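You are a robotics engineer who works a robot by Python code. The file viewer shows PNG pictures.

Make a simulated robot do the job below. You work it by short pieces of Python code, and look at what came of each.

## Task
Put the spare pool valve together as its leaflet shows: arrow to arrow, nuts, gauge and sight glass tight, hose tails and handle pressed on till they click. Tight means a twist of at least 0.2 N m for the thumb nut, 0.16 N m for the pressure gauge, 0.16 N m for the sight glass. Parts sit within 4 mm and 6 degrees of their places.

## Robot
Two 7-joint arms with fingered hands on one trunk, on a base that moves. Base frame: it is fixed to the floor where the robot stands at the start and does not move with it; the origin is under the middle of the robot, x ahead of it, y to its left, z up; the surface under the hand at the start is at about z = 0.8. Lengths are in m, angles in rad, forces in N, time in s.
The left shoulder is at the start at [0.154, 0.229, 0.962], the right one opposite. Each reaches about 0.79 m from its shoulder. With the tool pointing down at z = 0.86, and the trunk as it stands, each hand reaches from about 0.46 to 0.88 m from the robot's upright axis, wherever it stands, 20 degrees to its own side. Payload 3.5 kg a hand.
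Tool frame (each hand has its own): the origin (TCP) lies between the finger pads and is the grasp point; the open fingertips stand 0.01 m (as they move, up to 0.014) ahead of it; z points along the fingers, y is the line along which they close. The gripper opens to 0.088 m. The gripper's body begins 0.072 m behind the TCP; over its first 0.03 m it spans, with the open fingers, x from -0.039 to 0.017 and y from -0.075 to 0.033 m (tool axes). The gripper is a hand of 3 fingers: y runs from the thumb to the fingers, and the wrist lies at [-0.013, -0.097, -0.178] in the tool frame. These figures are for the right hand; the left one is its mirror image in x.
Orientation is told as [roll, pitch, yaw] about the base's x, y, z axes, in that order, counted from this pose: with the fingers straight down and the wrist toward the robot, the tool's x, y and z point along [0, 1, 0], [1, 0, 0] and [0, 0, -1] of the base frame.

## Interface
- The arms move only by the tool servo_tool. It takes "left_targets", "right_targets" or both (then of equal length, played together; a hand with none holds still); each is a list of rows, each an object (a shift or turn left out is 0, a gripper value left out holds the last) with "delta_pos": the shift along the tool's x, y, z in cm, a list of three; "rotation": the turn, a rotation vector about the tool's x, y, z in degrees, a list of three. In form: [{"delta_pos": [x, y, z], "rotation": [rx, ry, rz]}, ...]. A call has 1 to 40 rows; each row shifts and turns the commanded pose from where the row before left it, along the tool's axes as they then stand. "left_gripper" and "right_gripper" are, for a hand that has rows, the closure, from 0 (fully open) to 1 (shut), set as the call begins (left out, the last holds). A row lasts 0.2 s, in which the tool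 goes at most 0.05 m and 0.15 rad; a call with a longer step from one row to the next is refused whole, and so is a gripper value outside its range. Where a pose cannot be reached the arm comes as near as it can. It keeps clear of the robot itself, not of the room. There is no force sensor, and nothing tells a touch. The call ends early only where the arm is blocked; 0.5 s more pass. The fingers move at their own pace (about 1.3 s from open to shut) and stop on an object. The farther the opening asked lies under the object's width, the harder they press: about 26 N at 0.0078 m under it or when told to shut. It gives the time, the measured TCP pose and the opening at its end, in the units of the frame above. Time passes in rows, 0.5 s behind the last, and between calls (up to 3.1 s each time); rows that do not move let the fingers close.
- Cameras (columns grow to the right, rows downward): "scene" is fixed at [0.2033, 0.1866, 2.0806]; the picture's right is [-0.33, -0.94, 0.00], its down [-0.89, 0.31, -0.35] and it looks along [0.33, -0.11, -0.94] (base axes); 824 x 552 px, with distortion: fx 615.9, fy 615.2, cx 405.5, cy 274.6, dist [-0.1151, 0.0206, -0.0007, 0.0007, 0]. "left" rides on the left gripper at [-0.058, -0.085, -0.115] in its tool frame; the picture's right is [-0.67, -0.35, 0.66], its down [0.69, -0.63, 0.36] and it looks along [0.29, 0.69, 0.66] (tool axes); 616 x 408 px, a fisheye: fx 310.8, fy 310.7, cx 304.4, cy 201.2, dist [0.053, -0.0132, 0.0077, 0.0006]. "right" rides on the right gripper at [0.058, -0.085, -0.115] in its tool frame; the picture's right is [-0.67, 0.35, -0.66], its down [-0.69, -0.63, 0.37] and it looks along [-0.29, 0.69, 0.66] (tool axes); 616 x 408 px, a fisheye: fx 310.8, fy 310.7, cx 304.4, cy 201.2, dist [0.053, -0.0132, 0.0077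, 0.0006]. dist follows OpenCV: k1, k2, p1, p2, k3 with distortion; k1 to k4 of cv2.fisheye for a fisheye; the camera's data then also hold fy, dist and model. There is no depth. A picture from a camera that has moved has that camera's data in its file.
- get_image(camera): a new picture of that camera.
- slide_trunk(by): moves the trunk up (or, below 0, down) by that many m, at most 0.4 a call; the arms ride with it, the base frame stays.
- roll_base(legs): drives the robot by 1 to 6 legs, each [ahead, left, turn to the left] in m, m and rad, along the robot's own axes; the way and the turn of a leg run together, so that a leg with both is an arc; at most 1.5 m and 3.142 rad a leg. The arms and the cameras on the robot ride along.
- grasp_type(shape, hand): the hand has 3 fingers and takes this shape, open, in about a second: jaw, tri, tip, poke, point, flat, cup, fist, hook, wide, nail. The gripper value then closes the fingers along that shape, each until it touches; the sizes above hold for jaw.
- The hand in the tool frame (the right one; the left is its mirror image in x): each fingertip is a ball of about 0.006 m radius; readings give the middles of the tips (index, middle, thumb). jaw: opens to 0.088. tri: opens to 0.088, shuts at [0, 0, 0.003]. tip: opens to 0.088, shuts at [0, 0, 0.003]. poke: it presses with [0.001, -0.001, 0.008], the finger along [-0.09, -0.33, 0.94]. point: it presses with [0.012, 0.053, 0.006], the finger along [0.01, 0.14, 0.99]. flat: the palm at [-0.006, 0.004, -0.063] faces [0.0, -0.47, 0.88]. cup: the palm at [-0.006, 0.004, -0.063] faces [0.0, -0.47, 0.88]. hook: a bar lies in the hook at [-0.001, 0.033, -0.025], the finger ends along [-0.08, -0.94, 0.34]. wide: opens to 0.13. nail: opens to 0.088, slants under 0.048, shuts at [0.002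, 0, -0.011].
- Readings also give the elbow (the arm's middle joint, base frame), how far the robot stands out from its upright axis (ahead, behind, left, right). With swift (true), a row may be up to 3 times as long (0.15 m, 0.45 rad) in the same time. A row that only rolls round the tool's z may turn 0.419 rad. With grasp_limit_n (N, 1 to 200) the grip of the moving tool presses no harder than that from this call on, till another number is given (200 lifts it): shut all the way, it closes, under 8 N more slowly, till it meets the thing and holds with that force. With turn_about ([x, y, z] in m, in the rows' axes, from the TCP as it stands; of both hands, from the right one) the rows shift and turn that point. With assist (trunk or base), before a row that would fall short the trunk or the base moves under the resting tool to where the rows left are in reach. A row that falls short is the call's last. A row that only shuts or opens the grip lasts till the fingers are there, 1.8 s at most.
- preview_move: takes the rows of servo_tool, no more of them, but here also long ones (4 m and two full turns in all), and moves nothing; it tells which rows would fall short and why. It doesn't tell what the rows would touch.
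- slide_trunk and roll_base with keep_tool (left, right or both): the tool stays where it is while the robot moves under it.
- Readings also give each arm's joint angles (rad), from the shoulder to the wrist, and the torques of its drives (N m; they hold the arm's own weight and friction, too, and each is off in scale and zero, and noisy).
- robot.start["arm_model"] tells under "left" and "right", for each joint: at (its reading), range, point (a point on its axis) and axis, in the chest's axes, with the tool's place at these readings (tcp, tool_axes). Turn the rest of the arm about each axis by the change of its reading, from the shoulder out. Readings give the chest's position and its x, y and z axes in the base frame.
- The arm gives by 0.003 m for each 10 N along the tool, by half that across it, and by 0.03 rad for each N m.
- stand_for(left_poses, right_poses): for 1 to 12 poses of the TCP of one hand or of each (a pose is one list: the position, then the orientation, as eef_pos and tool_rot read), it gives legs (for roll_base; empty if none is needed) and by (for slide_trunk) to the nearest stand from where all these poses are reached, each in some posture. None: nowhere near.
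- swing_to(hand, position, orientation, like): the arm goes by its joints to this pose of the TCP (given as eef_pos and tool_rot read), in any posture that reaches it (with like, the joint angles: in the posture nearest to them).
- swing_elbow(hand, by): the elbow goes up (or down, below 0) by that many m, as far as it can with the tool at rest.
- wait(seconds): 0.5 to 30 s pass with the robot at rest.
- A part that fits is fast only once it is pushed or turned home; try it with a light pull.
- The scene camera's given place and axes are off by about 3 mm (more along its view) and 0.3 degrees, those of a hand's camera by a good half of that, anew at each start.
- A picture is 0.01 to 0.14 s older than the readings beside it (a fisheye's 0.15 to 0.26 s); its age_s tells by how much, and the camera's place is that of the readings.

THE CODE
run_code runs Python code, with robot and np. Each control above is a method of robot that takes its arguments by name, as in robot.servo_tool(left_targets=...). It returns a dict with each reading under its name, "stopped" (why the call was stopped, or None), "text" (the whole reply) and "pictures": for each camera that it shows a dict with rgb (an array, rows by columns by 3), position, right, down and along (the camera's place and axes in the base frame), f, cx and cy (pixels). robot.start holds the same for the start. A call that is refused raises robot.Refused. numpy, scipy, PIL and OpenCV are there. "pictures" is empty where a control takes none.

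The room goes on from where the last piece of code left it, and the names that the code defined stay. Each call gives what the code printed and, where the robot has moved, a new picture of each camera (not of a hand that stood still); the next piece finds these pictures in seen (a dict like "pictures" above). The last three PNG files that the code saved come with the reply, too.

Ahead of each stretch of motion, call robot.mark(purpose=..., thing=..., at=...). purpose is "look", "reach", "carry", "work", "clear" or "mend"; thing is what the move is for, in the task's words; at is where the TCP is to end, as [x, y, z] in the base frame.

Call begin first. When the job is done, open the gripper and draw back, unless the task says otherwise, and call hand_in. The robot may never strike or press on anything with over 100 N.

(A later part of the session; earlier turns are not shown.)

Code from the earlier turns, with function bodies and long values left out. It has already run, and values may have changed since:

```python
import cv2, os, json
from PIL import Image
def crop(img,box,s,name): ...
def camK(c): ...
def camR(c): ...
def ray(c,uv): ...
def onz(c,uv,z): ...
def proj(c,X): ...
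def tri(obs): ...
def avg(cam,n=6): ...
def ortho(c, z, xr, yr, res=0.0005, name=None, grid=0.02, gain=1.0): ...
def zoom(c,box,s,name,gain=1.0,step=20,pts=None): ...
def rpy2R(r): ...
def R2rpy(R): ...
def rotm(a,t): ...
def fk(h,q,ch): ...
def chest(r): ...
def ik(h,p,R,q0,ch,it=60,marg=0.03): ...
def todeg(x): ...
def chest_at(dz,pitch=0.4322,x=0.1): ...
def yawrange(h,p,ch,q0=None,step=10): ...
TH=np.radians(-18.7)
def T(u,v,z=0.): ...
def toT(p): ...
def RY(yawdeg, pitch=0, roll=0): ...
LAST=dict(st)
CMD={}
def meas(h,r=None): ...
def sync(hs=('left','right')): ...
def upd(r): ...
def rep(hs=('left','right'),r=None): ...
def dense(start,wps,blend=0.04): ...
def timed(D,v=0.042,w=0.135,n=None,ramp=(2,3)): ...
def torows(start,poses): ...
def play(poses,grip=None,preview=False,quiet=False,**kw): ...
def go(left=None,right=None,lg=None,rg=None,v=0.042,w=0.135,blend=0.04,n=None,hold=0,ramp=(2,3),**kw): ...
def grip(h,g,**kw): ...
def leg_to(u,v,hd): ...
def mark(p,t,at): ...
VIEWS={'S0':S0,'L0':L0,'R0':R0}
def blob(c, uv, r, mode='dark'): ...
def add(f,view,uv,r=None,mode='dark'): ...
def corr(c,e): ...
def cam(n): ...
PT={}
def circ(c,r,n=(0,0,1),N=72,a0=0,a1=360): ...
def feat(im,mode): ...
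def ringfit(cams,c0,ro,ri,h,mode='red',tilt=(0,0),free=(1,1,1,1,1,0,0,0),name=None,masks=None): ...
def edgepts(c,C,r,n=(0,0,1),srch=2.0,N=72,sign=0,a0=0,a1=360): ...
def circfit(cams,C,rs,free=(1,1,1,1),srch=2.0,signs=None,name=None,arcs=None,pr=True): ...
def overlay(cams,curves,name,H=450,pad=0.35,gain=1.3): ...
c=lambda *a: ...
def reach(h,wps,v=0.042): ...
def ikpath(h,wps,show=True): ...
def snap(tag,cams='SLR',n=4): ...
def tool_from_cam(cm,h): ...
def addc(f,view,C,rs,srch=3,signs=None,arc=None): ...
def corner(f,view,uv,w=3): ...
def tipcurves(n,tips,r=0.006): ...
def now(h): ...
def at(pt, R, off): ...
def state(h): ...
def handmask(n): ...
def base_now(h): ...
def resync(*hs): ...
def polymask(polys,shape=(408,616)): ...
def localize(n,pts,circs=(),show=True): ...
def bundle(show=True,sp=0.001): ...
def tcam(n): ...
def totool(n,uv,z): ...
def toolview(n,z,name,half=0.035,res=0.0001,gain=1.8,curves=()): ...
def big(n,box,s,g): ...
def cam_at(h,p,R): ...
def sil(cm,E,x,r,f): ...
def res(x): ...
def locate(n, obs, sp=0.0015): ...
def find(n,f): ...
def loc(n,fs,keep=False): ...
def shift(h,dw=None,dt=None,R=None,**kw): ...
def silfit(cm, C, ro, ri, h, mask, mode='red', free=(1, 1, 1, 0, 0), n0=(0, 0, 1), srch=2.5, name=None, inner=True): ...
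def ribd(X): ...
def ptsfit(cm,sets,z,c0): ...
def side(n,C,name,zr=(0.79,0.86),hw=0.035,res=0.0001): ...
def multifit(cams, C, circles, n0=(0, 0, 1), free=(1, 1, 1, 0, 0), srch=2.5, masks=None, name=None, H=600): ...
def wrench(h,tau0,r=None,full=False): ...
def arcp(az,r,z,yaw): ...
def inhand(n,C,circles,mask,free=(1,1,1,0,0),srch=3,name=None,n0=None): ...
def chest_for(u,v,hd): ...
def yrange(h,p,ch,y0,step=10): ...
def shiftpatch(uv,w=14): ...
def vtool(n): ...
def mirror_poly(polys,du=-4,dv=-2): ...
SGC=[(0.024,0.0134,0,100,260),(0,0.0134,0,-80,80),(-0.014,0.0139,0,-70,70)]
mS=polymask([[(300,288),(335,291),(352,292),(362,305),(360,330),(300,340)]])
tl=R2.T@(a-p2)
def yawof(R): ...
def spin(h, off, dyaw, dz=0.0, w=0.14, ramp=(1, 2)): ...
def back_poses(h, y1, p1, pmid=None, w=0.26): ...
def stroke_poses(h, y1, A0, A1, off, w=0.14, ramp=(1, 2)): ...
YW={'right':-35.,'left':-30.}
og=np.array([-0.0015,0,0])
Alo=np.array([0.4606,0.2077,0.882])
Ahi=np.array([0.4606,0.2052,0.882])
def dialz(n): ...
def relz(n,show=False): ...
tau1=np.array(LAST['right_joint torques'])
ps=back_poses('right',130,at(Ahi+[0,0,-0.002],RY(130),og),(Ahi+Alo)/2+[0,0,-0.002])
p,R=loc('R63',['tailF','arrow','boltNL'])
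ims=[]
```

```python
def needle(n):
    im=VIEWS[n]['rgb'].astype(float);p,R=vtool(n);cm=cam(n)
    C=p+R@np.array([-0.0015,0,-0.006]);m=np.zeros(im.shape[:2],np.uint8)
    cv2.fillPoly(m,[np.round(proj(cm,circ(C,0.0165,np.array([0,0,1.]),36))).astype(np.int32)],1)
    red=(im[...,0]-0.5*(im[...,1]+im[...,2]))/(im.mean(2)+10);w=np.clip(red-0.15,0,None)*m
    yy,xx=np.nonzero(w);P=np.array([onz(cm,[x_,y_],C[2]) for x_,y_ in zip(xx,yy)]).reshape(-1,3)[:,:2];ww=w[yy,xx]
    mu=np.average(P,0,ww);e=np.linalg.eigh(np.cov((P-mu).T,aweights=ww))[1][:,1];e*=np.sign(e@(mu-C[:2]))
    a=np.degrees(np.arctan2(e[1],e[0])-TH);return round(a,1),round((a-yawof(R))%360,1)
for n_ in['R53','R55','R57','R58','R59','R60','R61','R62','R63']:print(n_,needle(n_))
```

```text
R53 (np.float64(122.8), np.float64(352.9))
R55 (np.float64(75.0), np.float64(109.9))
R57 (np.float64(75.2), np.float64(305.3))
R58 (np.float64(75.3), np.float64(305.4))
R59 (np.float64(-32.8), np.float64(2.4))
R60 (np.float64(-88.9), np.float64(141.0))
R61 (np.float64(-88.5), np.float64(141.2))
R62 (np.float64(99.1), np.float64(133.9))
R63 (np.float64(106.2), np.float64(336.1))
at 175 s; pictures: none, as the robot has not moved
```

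```python
def needle(n):
    im=VIEWS[n]['rgb'].astype(float);p,R=vtool(n);cm=cam(n)
    C=p+R@np.array([-0.0015,0,-0.006]);uc=proj(cm,C)
    red=(im[...,0]-0.5*(im[...,1]+im[...,2]))/(im.mean(2)+10);w=np.clip(red-0.15,0,None)
    k,lab,st,cen=cv2.connectedComponentsWithStats((w>0).astype(np.uint8))
    ok=[i for i in range(1,k) if 12<st[i,4]<150];i=min(ok,key=lambda i:np.linalg.norm(cen[i]-uc))
    yy,xx=np.nonzero(lab==i);P=onz(cm,np.c_[xx,yy].astype(float),C[2])[:,:2];ww=w[yy,xx]
    mu=np.average(P,0,ww);e=np.linalg.eigh(np.cov((P-mu).T,aweights=ww))[1][:,1];e*=np.sign(e@(mu-C[:2]))
    a=np.degrees(np.arctan2(e[1],e[0])-TH);return float(round(a,1)),float(round((a-yawof(R))%360,1))
for n_ in['R53','R55','R58','R59','R61','R62','R63']:print(n_,needle(n_))
cp,cR=CMD['right'];CMD['right']=(cp+[0,0,0.003],cR)   # my note of the aim had drifted 3 mm below the arm's
zg=0.8815
grip('right',1,grasp_limit_n=12)
snap('64','R')
ps=stroke_poses('right',-38,np.r_[Ahi[:2],zg+0.001],np.r_[Alo[:2],zg],og)
play({'right':ps})
snap('65','R');print(needle('R64'),needle('R65'))
Image.fromarray(np.hstack([big('R64',(200,190,350,330),5,1.2),big('R65',(200,190,350,330),5,1.3)])).save('z.png')
```

```text
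R53 (102.5, 332.6)
R55 (75.0, 109.9)
R58 (99.4, 329.4)
R59 (-89.2, 306.0)
R61 (103.5, 333.2)
R62 (106.1, 140.8)
R63 (105.7, 335.6)
t 176.2 stopped None
right p [0.4582 0.2051 0.8832] T [-0.1064  0.095 ] rpyT [  0.1  -0.4 130.1] dev mm [-1.   0.4  0.2] deg [0.35 0.2  0.14] w 0.0381
   q [ 1.66   0.122 -1.059  1.367  2.63  -2.023 -0.679] elb [0.2449, 0.0109, 1.0152] tau [14.11, 3.32, 8.54, 0.64, -0.07, -0.05, -0.06]
tips [[0.0058, 0.0239, 0.0045], [-0.009, 0.0254, 0.0032], [-0.0001, -0.0285, 0.0032]]
t 181.2 stopped None
right p [0.4641 0.2078 0.8829] T [-0.1017  0.0995] rpyT [  0.3   0.1 -37.4] dev mm [ 2.2 -0.7  1.4] deg [ 0.29 -0.22  0.55] w 0.0359
   q [ 2.108  0.143 -1.452  1.932  1.866 -2.058  2.913] elb [0.2604, 0.0412, 1.1386] tau [10.66, 3.97, 7.74, 0.47, 0.78, 0.34, -0.14]
(105.7, 335.6) (-59.1, 338.3)
at 181 s; pictures: scene, right, z.png
```

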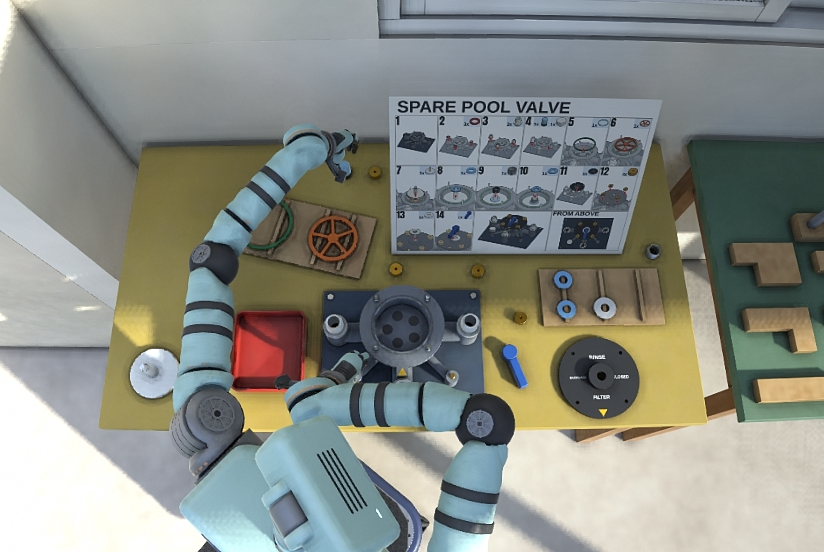

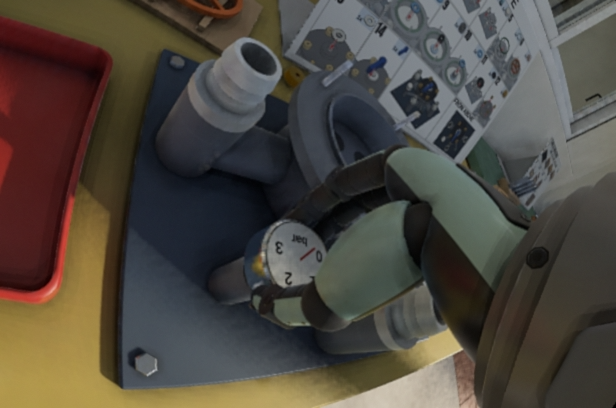

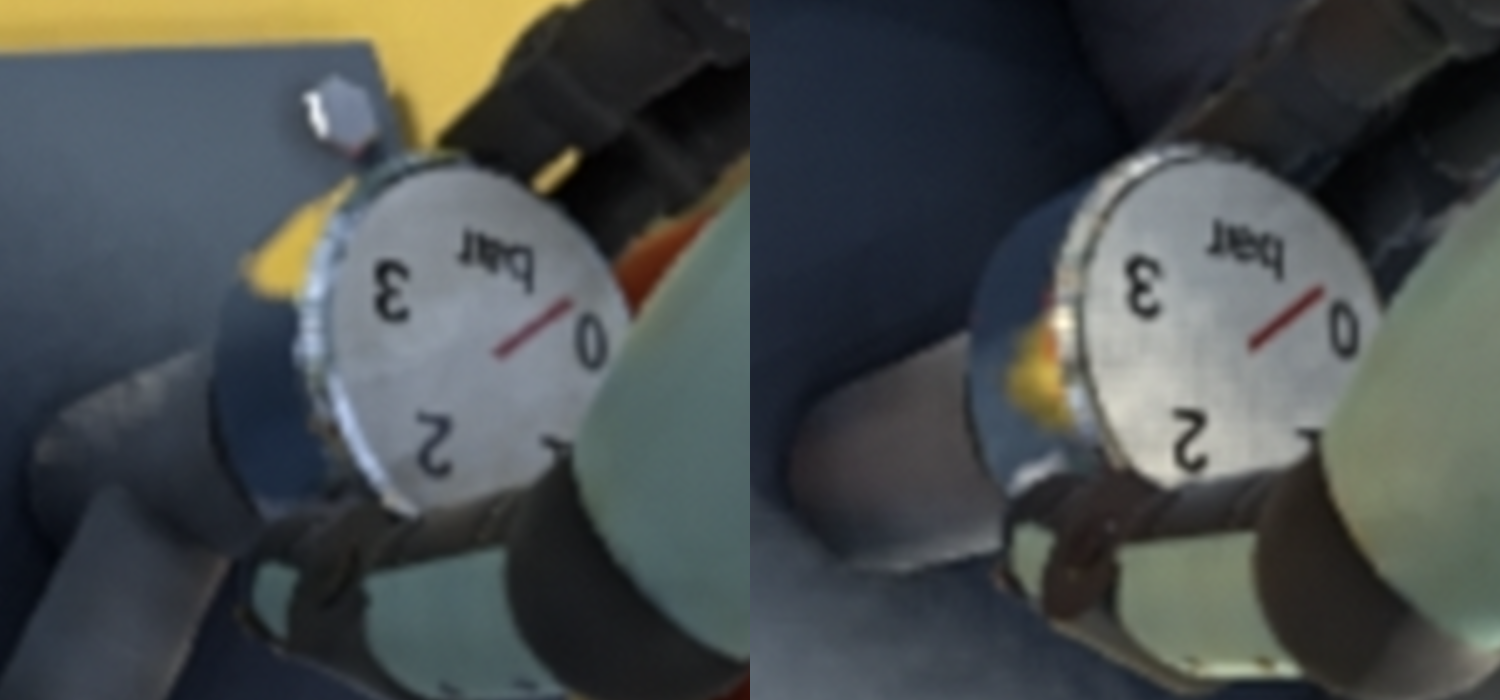

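```python
tau1=np.array(LAST['right_joint torques'])
grip('right',0.33)
print('released wrench',-wrench('right',tau1,full=True),tau1-LAST['right_joint torques'])
snap('66','R');print(needle('R66'))
ps=back_poses('right',60,at(np.r_[Ahi[:2]*0.58+Alo[:2]*0.42,zg],RY(60),og),np.r_[(Ahi+Alo)[:2]/2,zg])
play({'right':ps},preview=True)
```

```text
t 182.7 stopped None
right p [0.4603 0.2082 0.8814] T [-0.1054  0.0986] rpyT [  0.2   0.2 -37.4] dev mm [-1.6 -0.3 -0.1] deg [ 0.32 -0.06  0.55] w 0.0591
   q [ 2.108  0.143 -1.454  1.936  1.871 -2.058  2.915] elb [0.2604, 0.0412, 1.1386] tau [11.48, 5.34, 8.41, -0.67, -0.38, -0.34, -0.01]
tips [[0.0049, 0.0361, 0.0041], [-0.0097, 0.0351, 0.0027], [0.0003, -0.0362, 0.0025]]
released wrench [-4.04  1.64 -2.67  0.03  0.08 -0.05] [-0.82 -1.37 -0.67  1.14  1.16  0.68 -0.13]
(-59.0, 338.5)
10 rows: every row is in reach
right fingertips at the last pose, as now bent (base frame): [[0.483, 0.235, 0.878], [0.491, 0.224, 0.879], [0.432, 0.184, 0.879]]
at 183 s; pictures: scene, right
```

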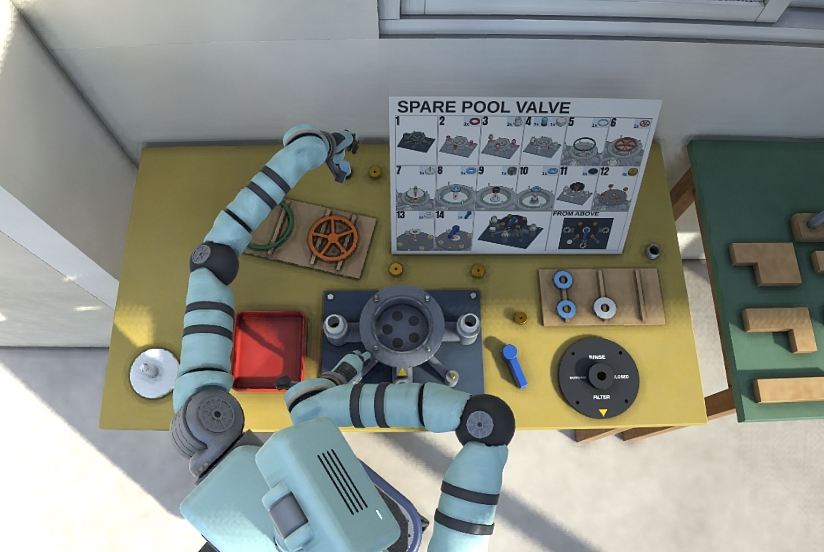

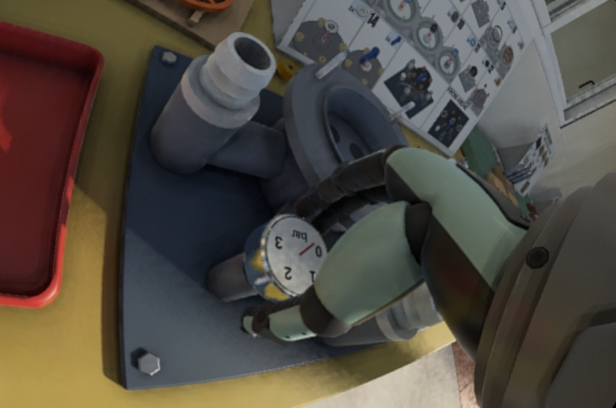

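```python
YW['right']=-38.
def Ag(y,z): 
    f=(130-y)/165;return np.r_[Ahi[:2]*(1-f)+(Alo[:2]+[-0.0008,0])*f,z]
ps=back_poses('right',135,at(Ag(135,zg),RY(135),og),Ag(50,zg))
play({'right':ps})
grip('right',1,grasp_limit_n=12);tau0=np.array(LAST['right_joint torques'])
snap('67','R')
play({'right':stroke_poses('right',75,Ag(135,zg),Ag(75,zg-0.0003),og)})
snap('68','R');print(needle('R67'),needle('R68'))
Image.fromarray(np.hstack([big('R67',(200,190,350,330),5,1.2),big('R68',(200,190,350,330),5,1.3)])).save('z.png')
```

```text
t 186.0 stopped None
right p [0.4598 0.2039 0.8823] T [-0.1045  0.0944] rpyT [  0.1  -0.5 135.5] dev mm [ 0.5 -0.6  0.8] deg [0.36 0.31 0.53] w 0.0589
   q [ 1.677  0.099 -1.072  1.323  2.69  -2.096 -0.73 ] elb [0.2493, 0.0159, 1.0218] tau [14.8, 2.75, 8.13, 1.42, 0.19, 0.25, 0.0]
t 187.6 stopped None
right p [0.4594 0.2043 0.8823] T [-0.105   0.0946] rpyT [  0.1  -0.3 135.4] dev mm [ 0.1 -0.2  0.8] deg [0.26 0.26 0.41] w 0.0366
   q [ 1.677  0.099 -1.072  1.325  2.686 -2.094 -0.728] elb [0.2493, 0.0159, 1.0218] tau [14.97, 3.39, 8.69, 0.71, 0.01, 0.08, -0.05]
tips [[0.005, 0.0229, 0.0027], [-0.009, 0.0247, 0.0027], [-0.0002, -0.0248, 0.002]]
t 189.8 stopped None
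right p [0.4577 0.2085 0.8826] T [-0.1079  0.0981] rpyT [ 0.3 -0.3 75.4] dev mm [-1.4  1.6  1.4] deg [0.44 0.05 0.37] w 0.0355
   q [ 1.534  0.349 -1.056  1.829  1.95  -1.419  0.108] elb [0.1828, -0.0368, 1.0015] tau [12.85, 4.76, 8.72, 0.11, -0.63, -0.36, -0.1]
(-58.8, 165.9) (-119.9, 164.8)
at 190 s; pictures: scene, right, z.png
```

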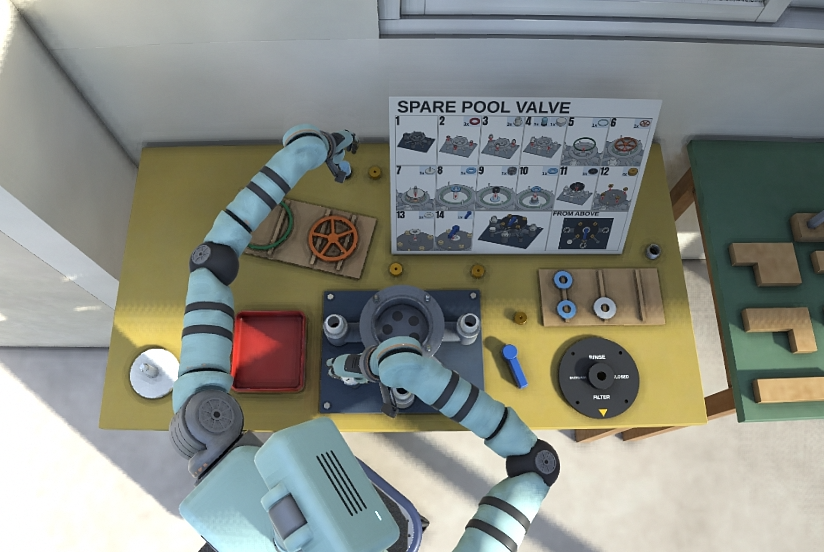

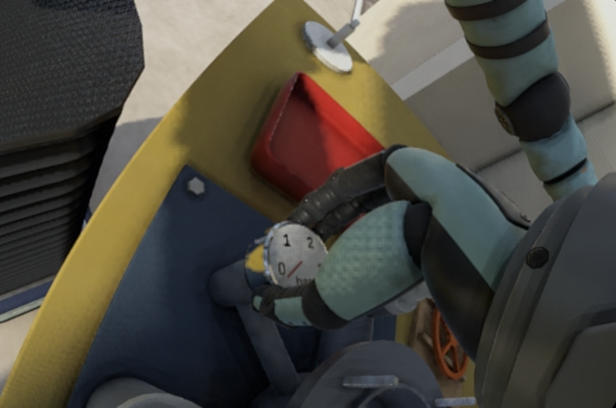

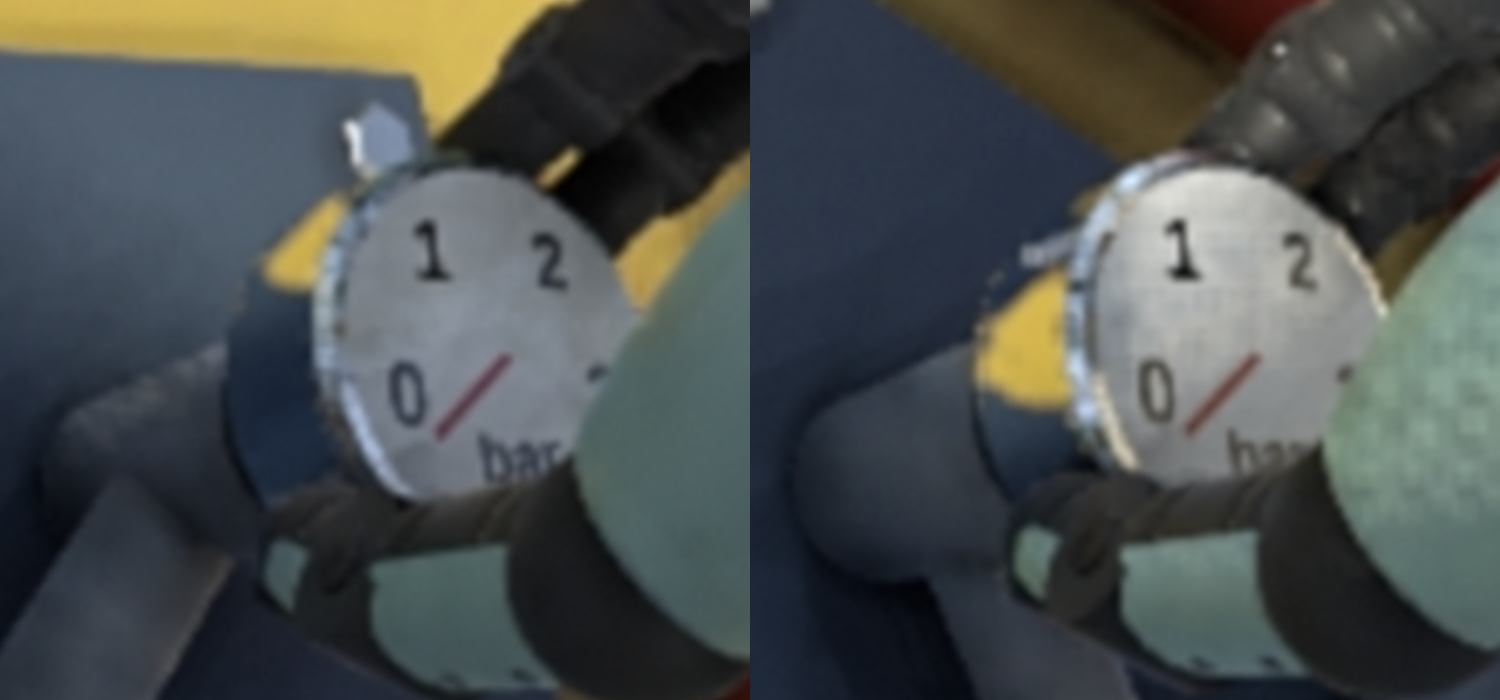

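```python
def dang(a,b):return (a-b+180)%360-180
play({'right':stroke_poses('right',-38,Ag(75,zg-0.0003),Ag(-38,zg-0.001),og)})
snap('69','R');sl=dang(needle('R69')[1],needle('R67')[1]);print('slip',sl)
last='R69'
if abs(sl)<6:
    grip('right',0.33);zg-=0.0007
    play({'right':back_poses('right',135,at(Ag(135,zg),RY(135),og),Ag(50,zg))},quiet=True)
    grip('right',1,grasp_limit_n=12);snap('70','R')
    play({'right':stroke_poses('right',-38,Ag(135,zg),Ag(-38,zg-0.0007),og)})
    snap('71','R');sl=dang(needle('R71')[1],needle('R70')[1]);print('slip',sl,needle('R70'),needle('R71'));last='R71'
    Image.fromarray(np.hstack([big('R70',(200,190,350,330),5,1.2),big('R71',(200,190,350,330),5,1.3)])).save('z.png')
```

```text
t 193.3 stopped None
right p [0.4623 0.2099 0.8812] T [-0.104   0.1009] rpyT [  0.1   0.1 -37.4] dev mm [1.3 1.3 0.7] deg [ 0.16 -0.03  0.55] w 0.0356
   q [ 2.122  0.145 -1.466  1.934  1.864 -2.033  2.906] elb [0.2621, 0.04, 1.1464] tau [9.96, 4.45, 5.92, 0.67, 1.3, -0.01, -0.25]
slip -0.30000000000001137
t 194.6 stopped None
right p [0.4603 0.2085 0.8829] T [-0.1055  0.0989] rpyT [ -0.    0.2 -37.5] dev mm [-0.7 -0.1  2.4] deg [0.14 0.09 0.49] w 0.0605
   q [ 2.124  0.145 -1.466  1.936  1.869 -2.033  2.908] elb [0.2629, 0.0397, 1.1433] tau [11.2, 5.21, 8.43, -0.82, -0.39, -0.35, -0.07]
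tips [[0.0049, 0.0358, 0.0033], [-0.0088, 0.0359, 0.004], [-0.0001, -0.0362, 0.0029]]
t 199.6 stopped None
right p [0.4582 0.2042 0.882 ] T [-0.1061  0.0942] rpyT [  0.3  -0.1 135.2] dev mm [-1.1 -0.3  1.2] deg [-0.05  0.36  0.24] w 0.0387
   q [ 1.691  0.105 -1.091  1.328  2.688 -2.072 -0.744] elb [0.2457, 0.0164, 1.0239] tau [14.3, 3.57, 8.66, 0.93, -0.05, 0.01, -0.02]
tips [[0.0052, 0.0246, 0.0039], [-0.0091, 0.0262, 0.0035], [0.0, -0.0288, 0.0027]]
t 204.9 stopped None
right p [0.463  0.2102 0.8812] T [-0.1035  0.1014] rpyT [  0.4   0.2 -37.6] dev mm [2.  1.6 1.1] deg [ 0.41 -0.21  0.43] w 0.0354
   q [ 2.126  0.145 -1.471  1.937  1.855 -2.018  2.906] elb [0.2636, 0.0406, 1.1439] tau [10.93, 4.77, 7.2, 0.75, 1.23, -0.18, -0.24]
slip 3.599999999999966 (127.4, 352.1) (-41.7, 355.7)
at 205 s; pictures: scene, right, z.png
```

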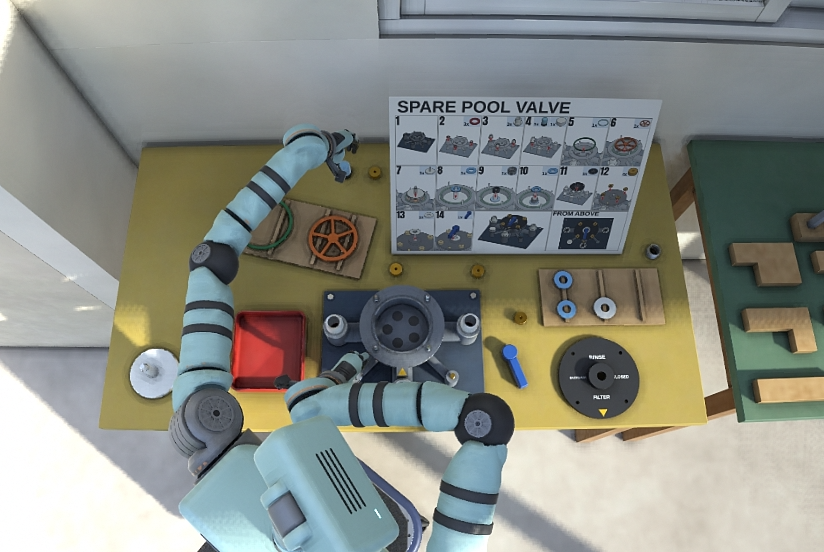

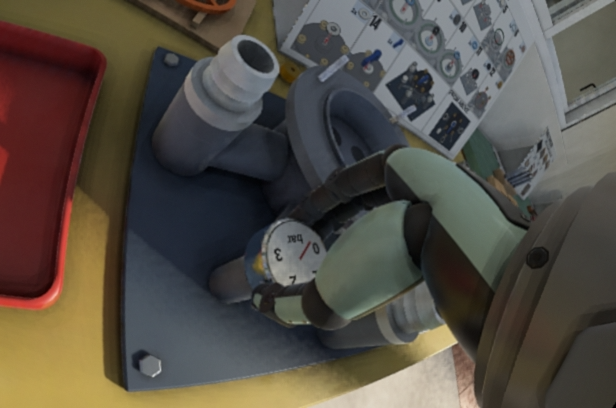

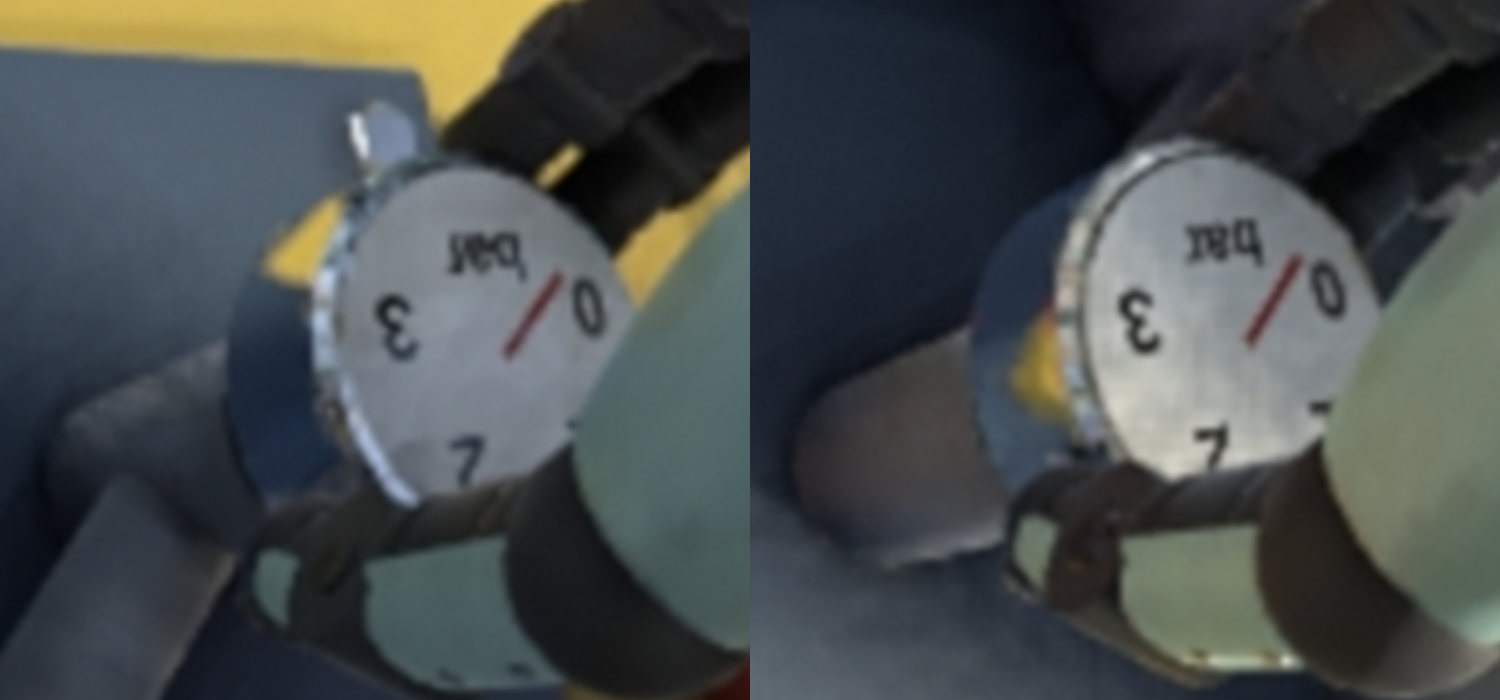

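```python
grip('right',0.33);zg-=0.0007
play({'right':back_poses('right',135,at(Ag(135,zg),RY(135),og),Ag(50,zg))},quiet=True)
grip('right',1,grasp_limit_n=12);snap('72','R');tau0=np.array(LAST['right_joint torques'])
play({'right':stroke_poses('right',40,Ag(135,zg),Ag(40,zg-0.0003),og)})
snap('73','R');sl=dang(needle('R73')[1],needle('R72')[1]);print('slip',sl,needle('R72'),needle('R73'))
Image.fromarray(np.hstack([big('R72',(200,190,350,330),5,1.2),big('R73',(200,190,350,330),5,1.3)])).save('z.png')
```

```text
t 206.2 stopped None
right p [0.4606 0.21   0.8821] T [-0.1057  0.1004] rpyT [  0.    0.3 -37.4] dev mm [-0.4  1.4  2. ] deg [0.29 0.19 0.55] w 0.0581
   q [ 2.129  0.143 -1.473  1.934  1.866 -2.019  2.902] elb [0.2641, 0.0426, 1.1482] tau [11.63, 5.15, 8.5, -0.73, -0.39, -0.38, -0.05]
tips [[0.0051, 0.0362, 0.003], [-0.0092, 0.0357, 0.0028], [-0.001, -0.0359, 0.0031]]
t 211.3 stopped None
right p [0.4592 0.2052 0.8834] T [-0.1055  0.0954] rpyT [  0.1  -0.3 135.6] dev mm [-0.1  0.7  3.3] deg [0.2  0.23 0.64] w 0.0344
   q [ 1.695  0.105 -1.093  1.323  2.691 -2.07  -0.75 ] elb [0.2454, 0.0172, 1.0255] tau [14.94, 3.15, 8.58, 0.37, 0.04, 0.06, -0.1]
tips [[0.0053, 0.0225, 0.0039], [-0.0102, 0.0244, 0.0032], [0.0003, -0.0253, 0.003]]
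t 214.5 stopped None
right p [0.4585 0.2115 0.8832] T [-0.1081  0.1012] rpyT [ 0.5 -0.3 40.9] dev mm [-1.1  3.5  3.4] deg [ 0.61 -0.13  0.88] w 0.0337
   q [ 1.641  0.419 -1.189  2.047  1.506 -1.344  0.977] elb [0.1791, -0.0485, 1.0348] tau [12.81, 7.05, 9.81, -1.15, -1.06, -1.24, -0.05]
slip -139.79999999999998 (111.8, 336.2) (-122.8, 196.4)
at 214 s; pictures: scene, right, z.png
```

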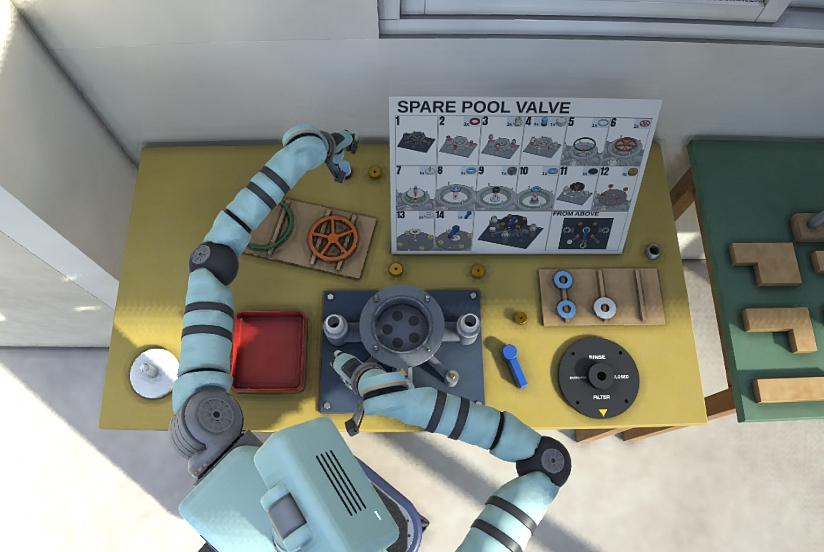

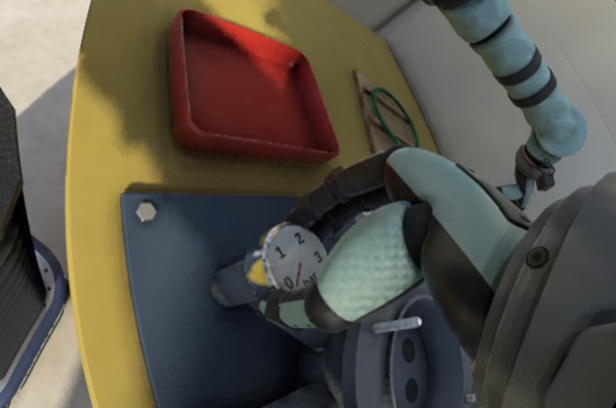

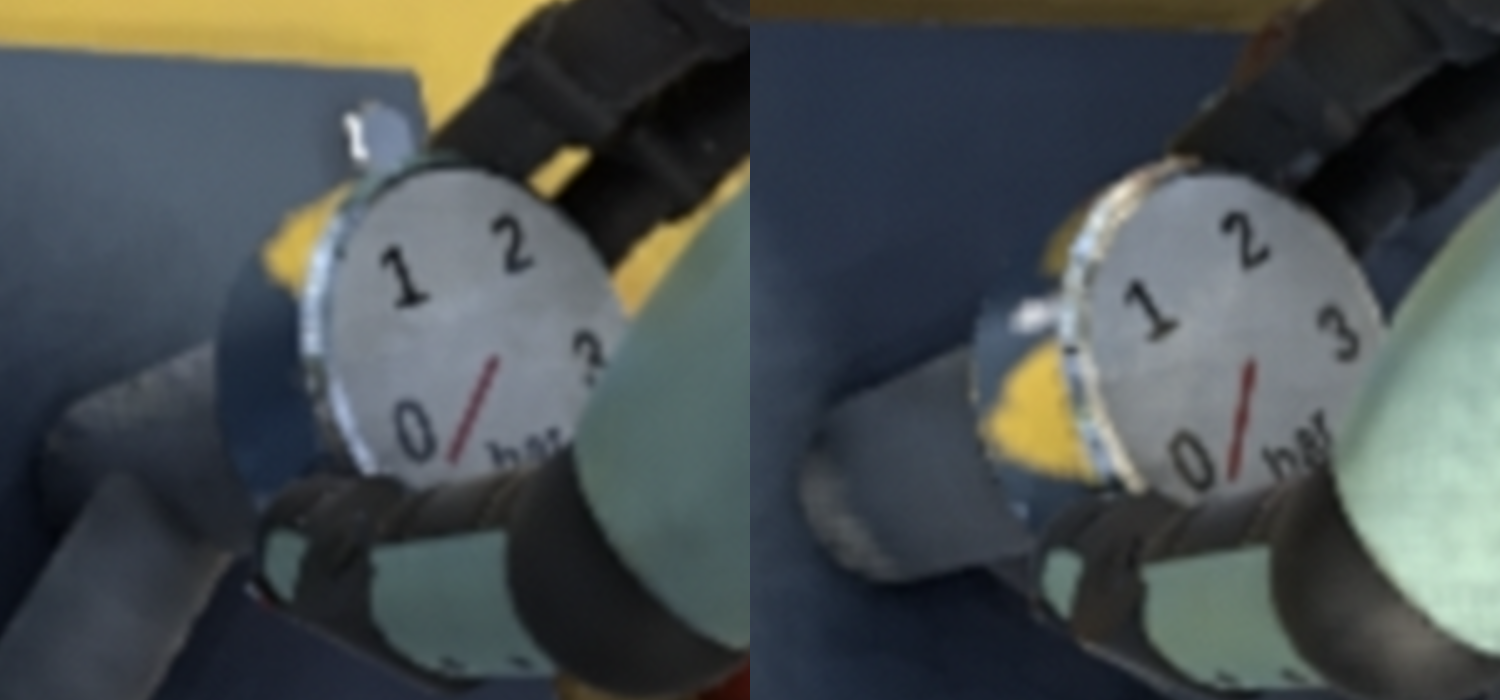

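```python
print(LAST['right_fingertips'])
play({'right':stroke_poses('right',20,Ag(40,zg-0.0003),Ag(20,zg-0.0003)+[0.0005,-0.001,0],og,w=0.08)});upd(robot.wait(seconds=0.5));rep(['right'])
print(LAST['right_fingertips'])
snap('74','R');print(needle('R74'))
Image.fromarray(np.hstack([big('R73',(200,190,350,330),5,1.2),big('R74',(200,190,350,330),5,1.3)])).save('z.png')
```

```text
[[0.0061, 0.0224, 0.0037], [-0.009, 0.0253, 0.0034], [0.0012, -0.0233, 0.0018]]
t 216.1 stopped None
right p [0.4599 0.2139 0.8828] T [-0.1076  0.1039] rpyT [ 0.6  0.3 21.5] dev mm [-0.6  6.5  3. ] deg [0.62 0.31 1.45] w 0.0336
   q [ 1.71   0.38  -1.243  2.105  1.408 -1.536  1.518] elb [0.1903, -0.0416, 1.0468] tau [12.48, 11.96, 7.29, -3.23, -1.8, -4.1, -0.37]
t 216.6 stopped None
right p [0.46   0.2139 0.8826] T [-0.1075  0.1039] rpyT [ 0.6  0.3 21.3] dev mm [-0.5  6.5  2.8] deg [0.62 0.31 1.33] w 0.0336
   q [ 1.71   0.379 -1.244  2.101  1.407 -1.536  1.518] elb [0.1903, -0.0416, 1.0468] tau [12.93, 12.05, 7.34, -3.42, -1.84, -3.86, -0.36]
[[0.0073, 0.0212, 0.0024], [-0.0089, 0.0256, 0.0041], [0.0023, -0.0211, 0.0023]]
(147.1, 125.8)
at 217 s; pictures: scene, right, z.png
```

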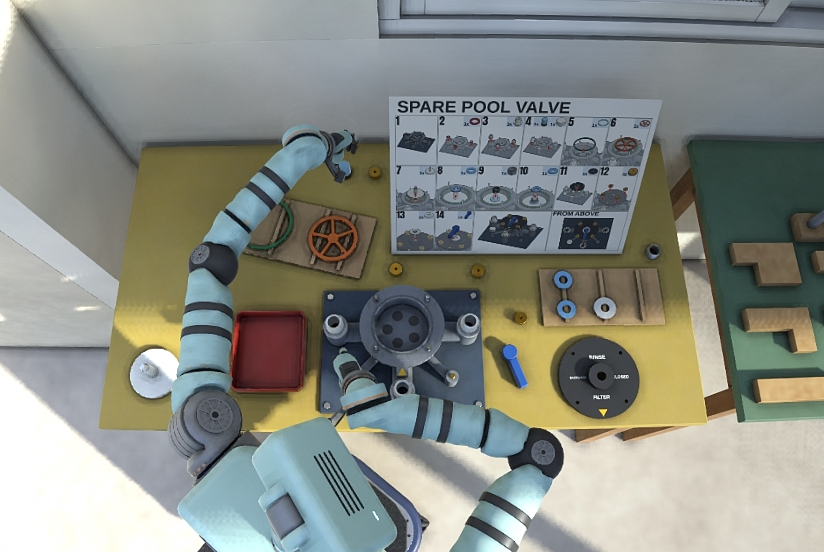

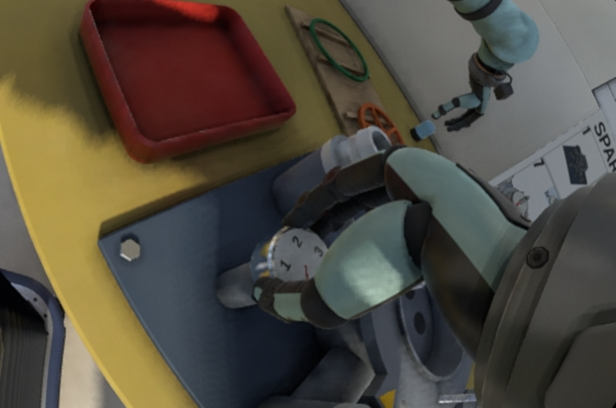

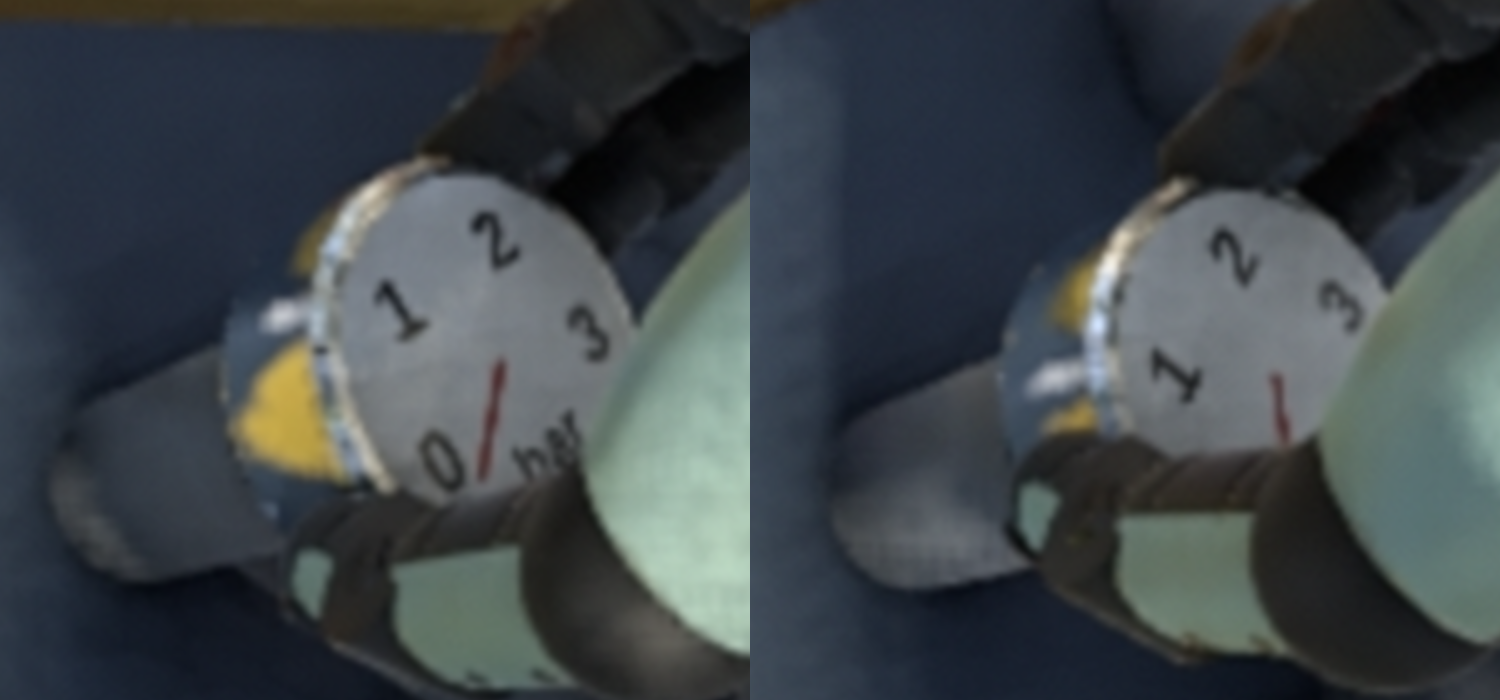

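```python
tau1=np.array(LAST['right_joint torques'])
mark('clear','pressure gauge',Ag(20,0.93))
grip('right',0.33)
print('released',tau1-LAST['right_joint torques'])
def wr6(h,tau1,r=None):
    r=r or LAST;q=r[h+'_joint angles'];p,R,pts,ax=fk(h,q,chest(r));J=np.vstack([np.cross(ax,p-pts).T,ax.T])
    dt=np.array(tau1)-r[h+'_joint torques'];w=1/np.array([.6,.5,.5,.3,.12,.12,.04]);A=J.T*w[:,None];reg=np.diag([1/30,1/30,1/30,1/.15,1/.15,1/1.])
    M=np.vstack([A,reg]);x=np.linalg.lstsq(M,np.r_[dt*w,np.zeros(6)],rcond=None)[0];sd=np.sqrt(np.diag(np.linalg.inv(M.T@M)))
    print('wrench',x.round(2),'sd',sd.round(2));return x
wr6('right',tau1)
snap('75','R')
Image.fromarray(np.hstack([big('R74',(200,190,350,330),5,1.2),big('R75',(200,190,350,330),5,1.3)])).save('z.png');print(needle('R75'))
```

```text
t 218.1 stopped None
right p [0.4592 0.2074 0.883 ] T [-0.1062  0.0975] rpyT [ 0.2  0.3 20.6] dev mm [-1.3  0.   3.2] deg [0.16 0.35 0.65] w 0.0591
   q [ 1.716  0.38  -1.246  2.1    1.41  -1.548  1.529] elb [0.1941, -0.037, 1.0498] tau [12.5, 2.84, 9.09, 0.25, -0.33, 0.04, -0.08]
tips [[0.005, 0.0358, 0.0032], [-0.0099, 0.0354, 0.0031], [0.0005, -0.0369, 0.0019]]
released [ 0.43  9.21 -1.75 -3.67 -1.51 -3.9  -0.28]
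wrench [ -5.67 -19.08   2.06  -0.19  -0.17  -0.54] sd [1.13 0.8  1.31 0.13 0.14 0.09]
(-120.3, 219.0)
at 218 s; pictures: scene, right, z.png
```

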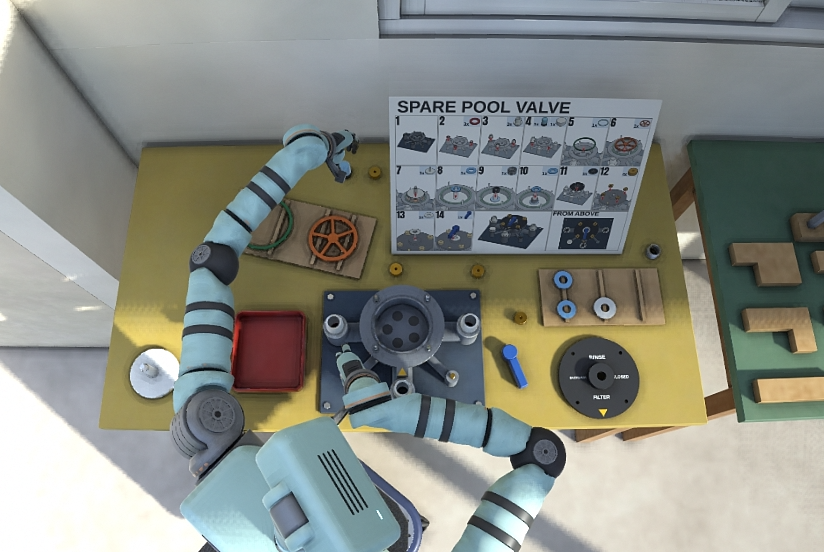

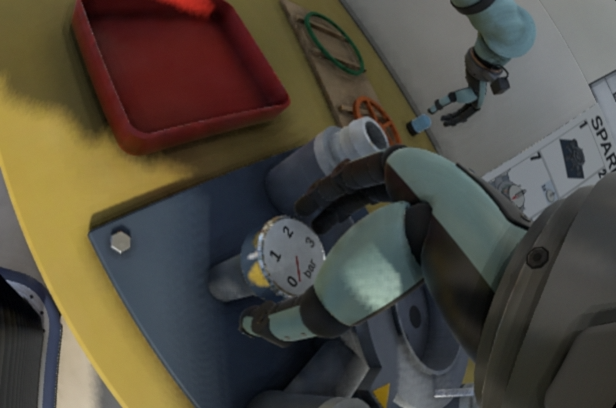

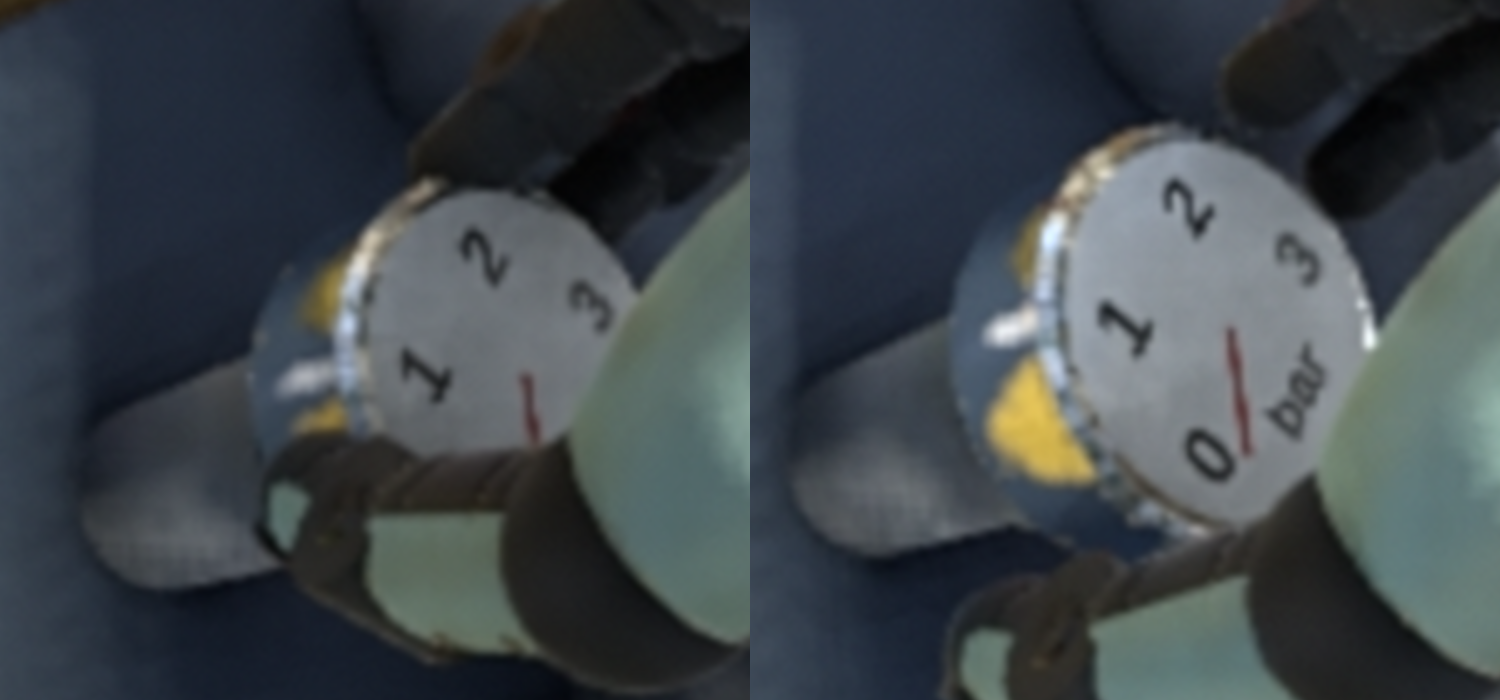

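```python
snap('76','L');p,R=vtool('L76')
a,nn=multifit([cam('L76')],p+R@tl,SGC,free=(1,1,0,0,0),masks=[mS],srch=2.5,name='o.png')
tl2=R.T@(a-p);print(tl2,p,meas('left')[0],CMD['left'][0])
print(np.abs(VIEWS['L76']['rgb'].astype(float)-VIEWS['L48']['rgb']).mean())
resync('right');pr_=CMD['right'][0]
wR=[(pr_+[0,0,0.085],None),(T(-0.05,-0.12,0.99),RY(10)),(T(-0.10,-0.40,0.99),RY(-20))]
reach('right',wR)
```

```text
fit [0.9376 0.0774 0.8151] [0. 0. 1.] med 0.28 67
[ 0.0045 -0.0043  0.0482] [0.9369 0.0716 0.8633] [0.9368 0.0709 0.8663] [0.9363 0.0743 0.865 ]
1.7420528817587642
every row is in reach
at 218 s; pictures: scene, o.png
```

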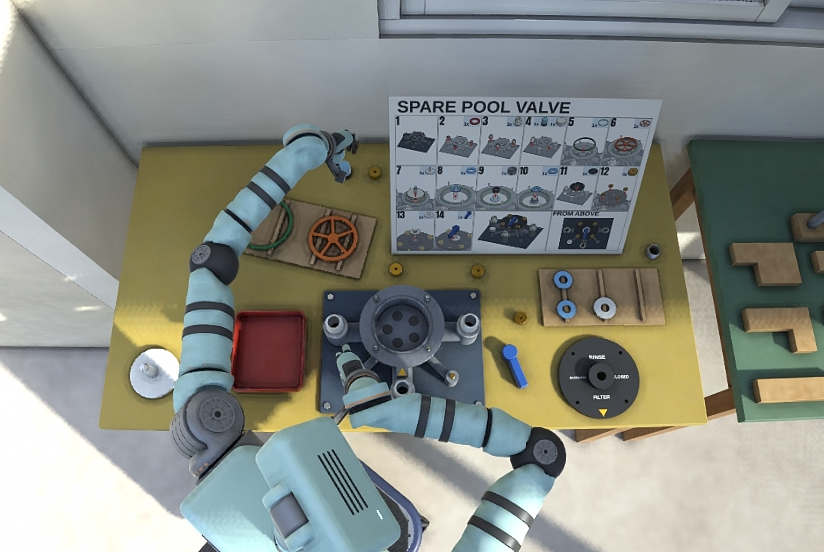

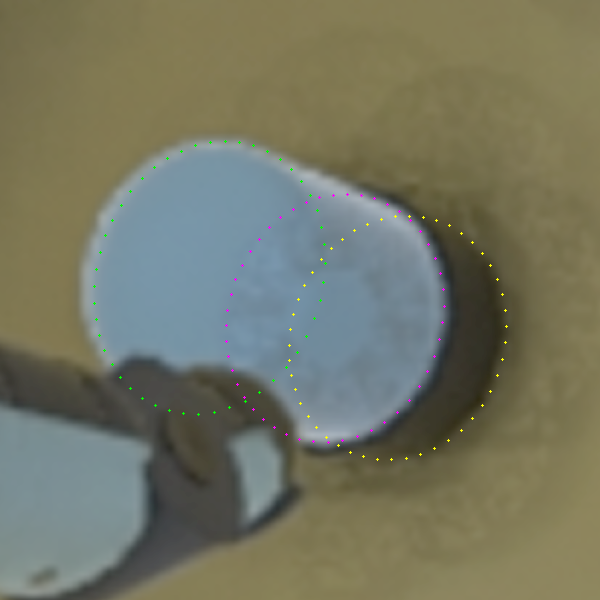

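```python
mark('clear','pressure gauge',wR[-1][0])
go(right=wR)
resync('left');cp,cR=CMD['left']
d=cR@np.array([0.0040-0.0012,-0.0043,0]);dz=-(0.0482-0.0085)
mark('reach','sight glass',cp+d+[0,0,dz])
go(left=[(cp+d+[0,0,-0.012],RY(-30)),(cp+d+[0,0,dz],RY(-30))],v=0.015,blend=0.008)
snap('77','L');p,R=vtool('L77')
zoom(cam('L77'),(240,190,420,340),6,'z.png',1.8)
```

```text
t 221.9 stopped None
right p [ 0.3048 -0.2658  0.9901] T [-0.1007 -0.4002] rpyT [  0.1  -0.3 -20.2] dev mm [-0.7  0.   0.1] deg [-0.13 -0.34 -0.2 ] w 0.0593
   q [ 1.538  1.152 -0.873  1.482  1.792 -1.477  0.77 ] elb [-0.0319, -0.0915, 1.0911] tau [15.16, 5.36, 8.96, 0.03, -0.11, 0.22, -0.01]
t 223.4 stopped None
left p [0.9323 0.0744 0.8275] T [0.3846 0.1232] rpyT [  0.3   0.1 -29.9] dev mm [-2.8 -1.6 -0.3] deg [ 0.27 -0.22  0.06] w 0.047
   q [ 1.182  1.086 -0.691  0.93   1.45  -1.14   0.538] elb [0.7033, 0.3938, 1.0102] tau [12.99, 9.32, 3.8, -0.08, -0.03, 0.44, 0.25]
at 223 s; pictures: scene, right, left, z.png
```

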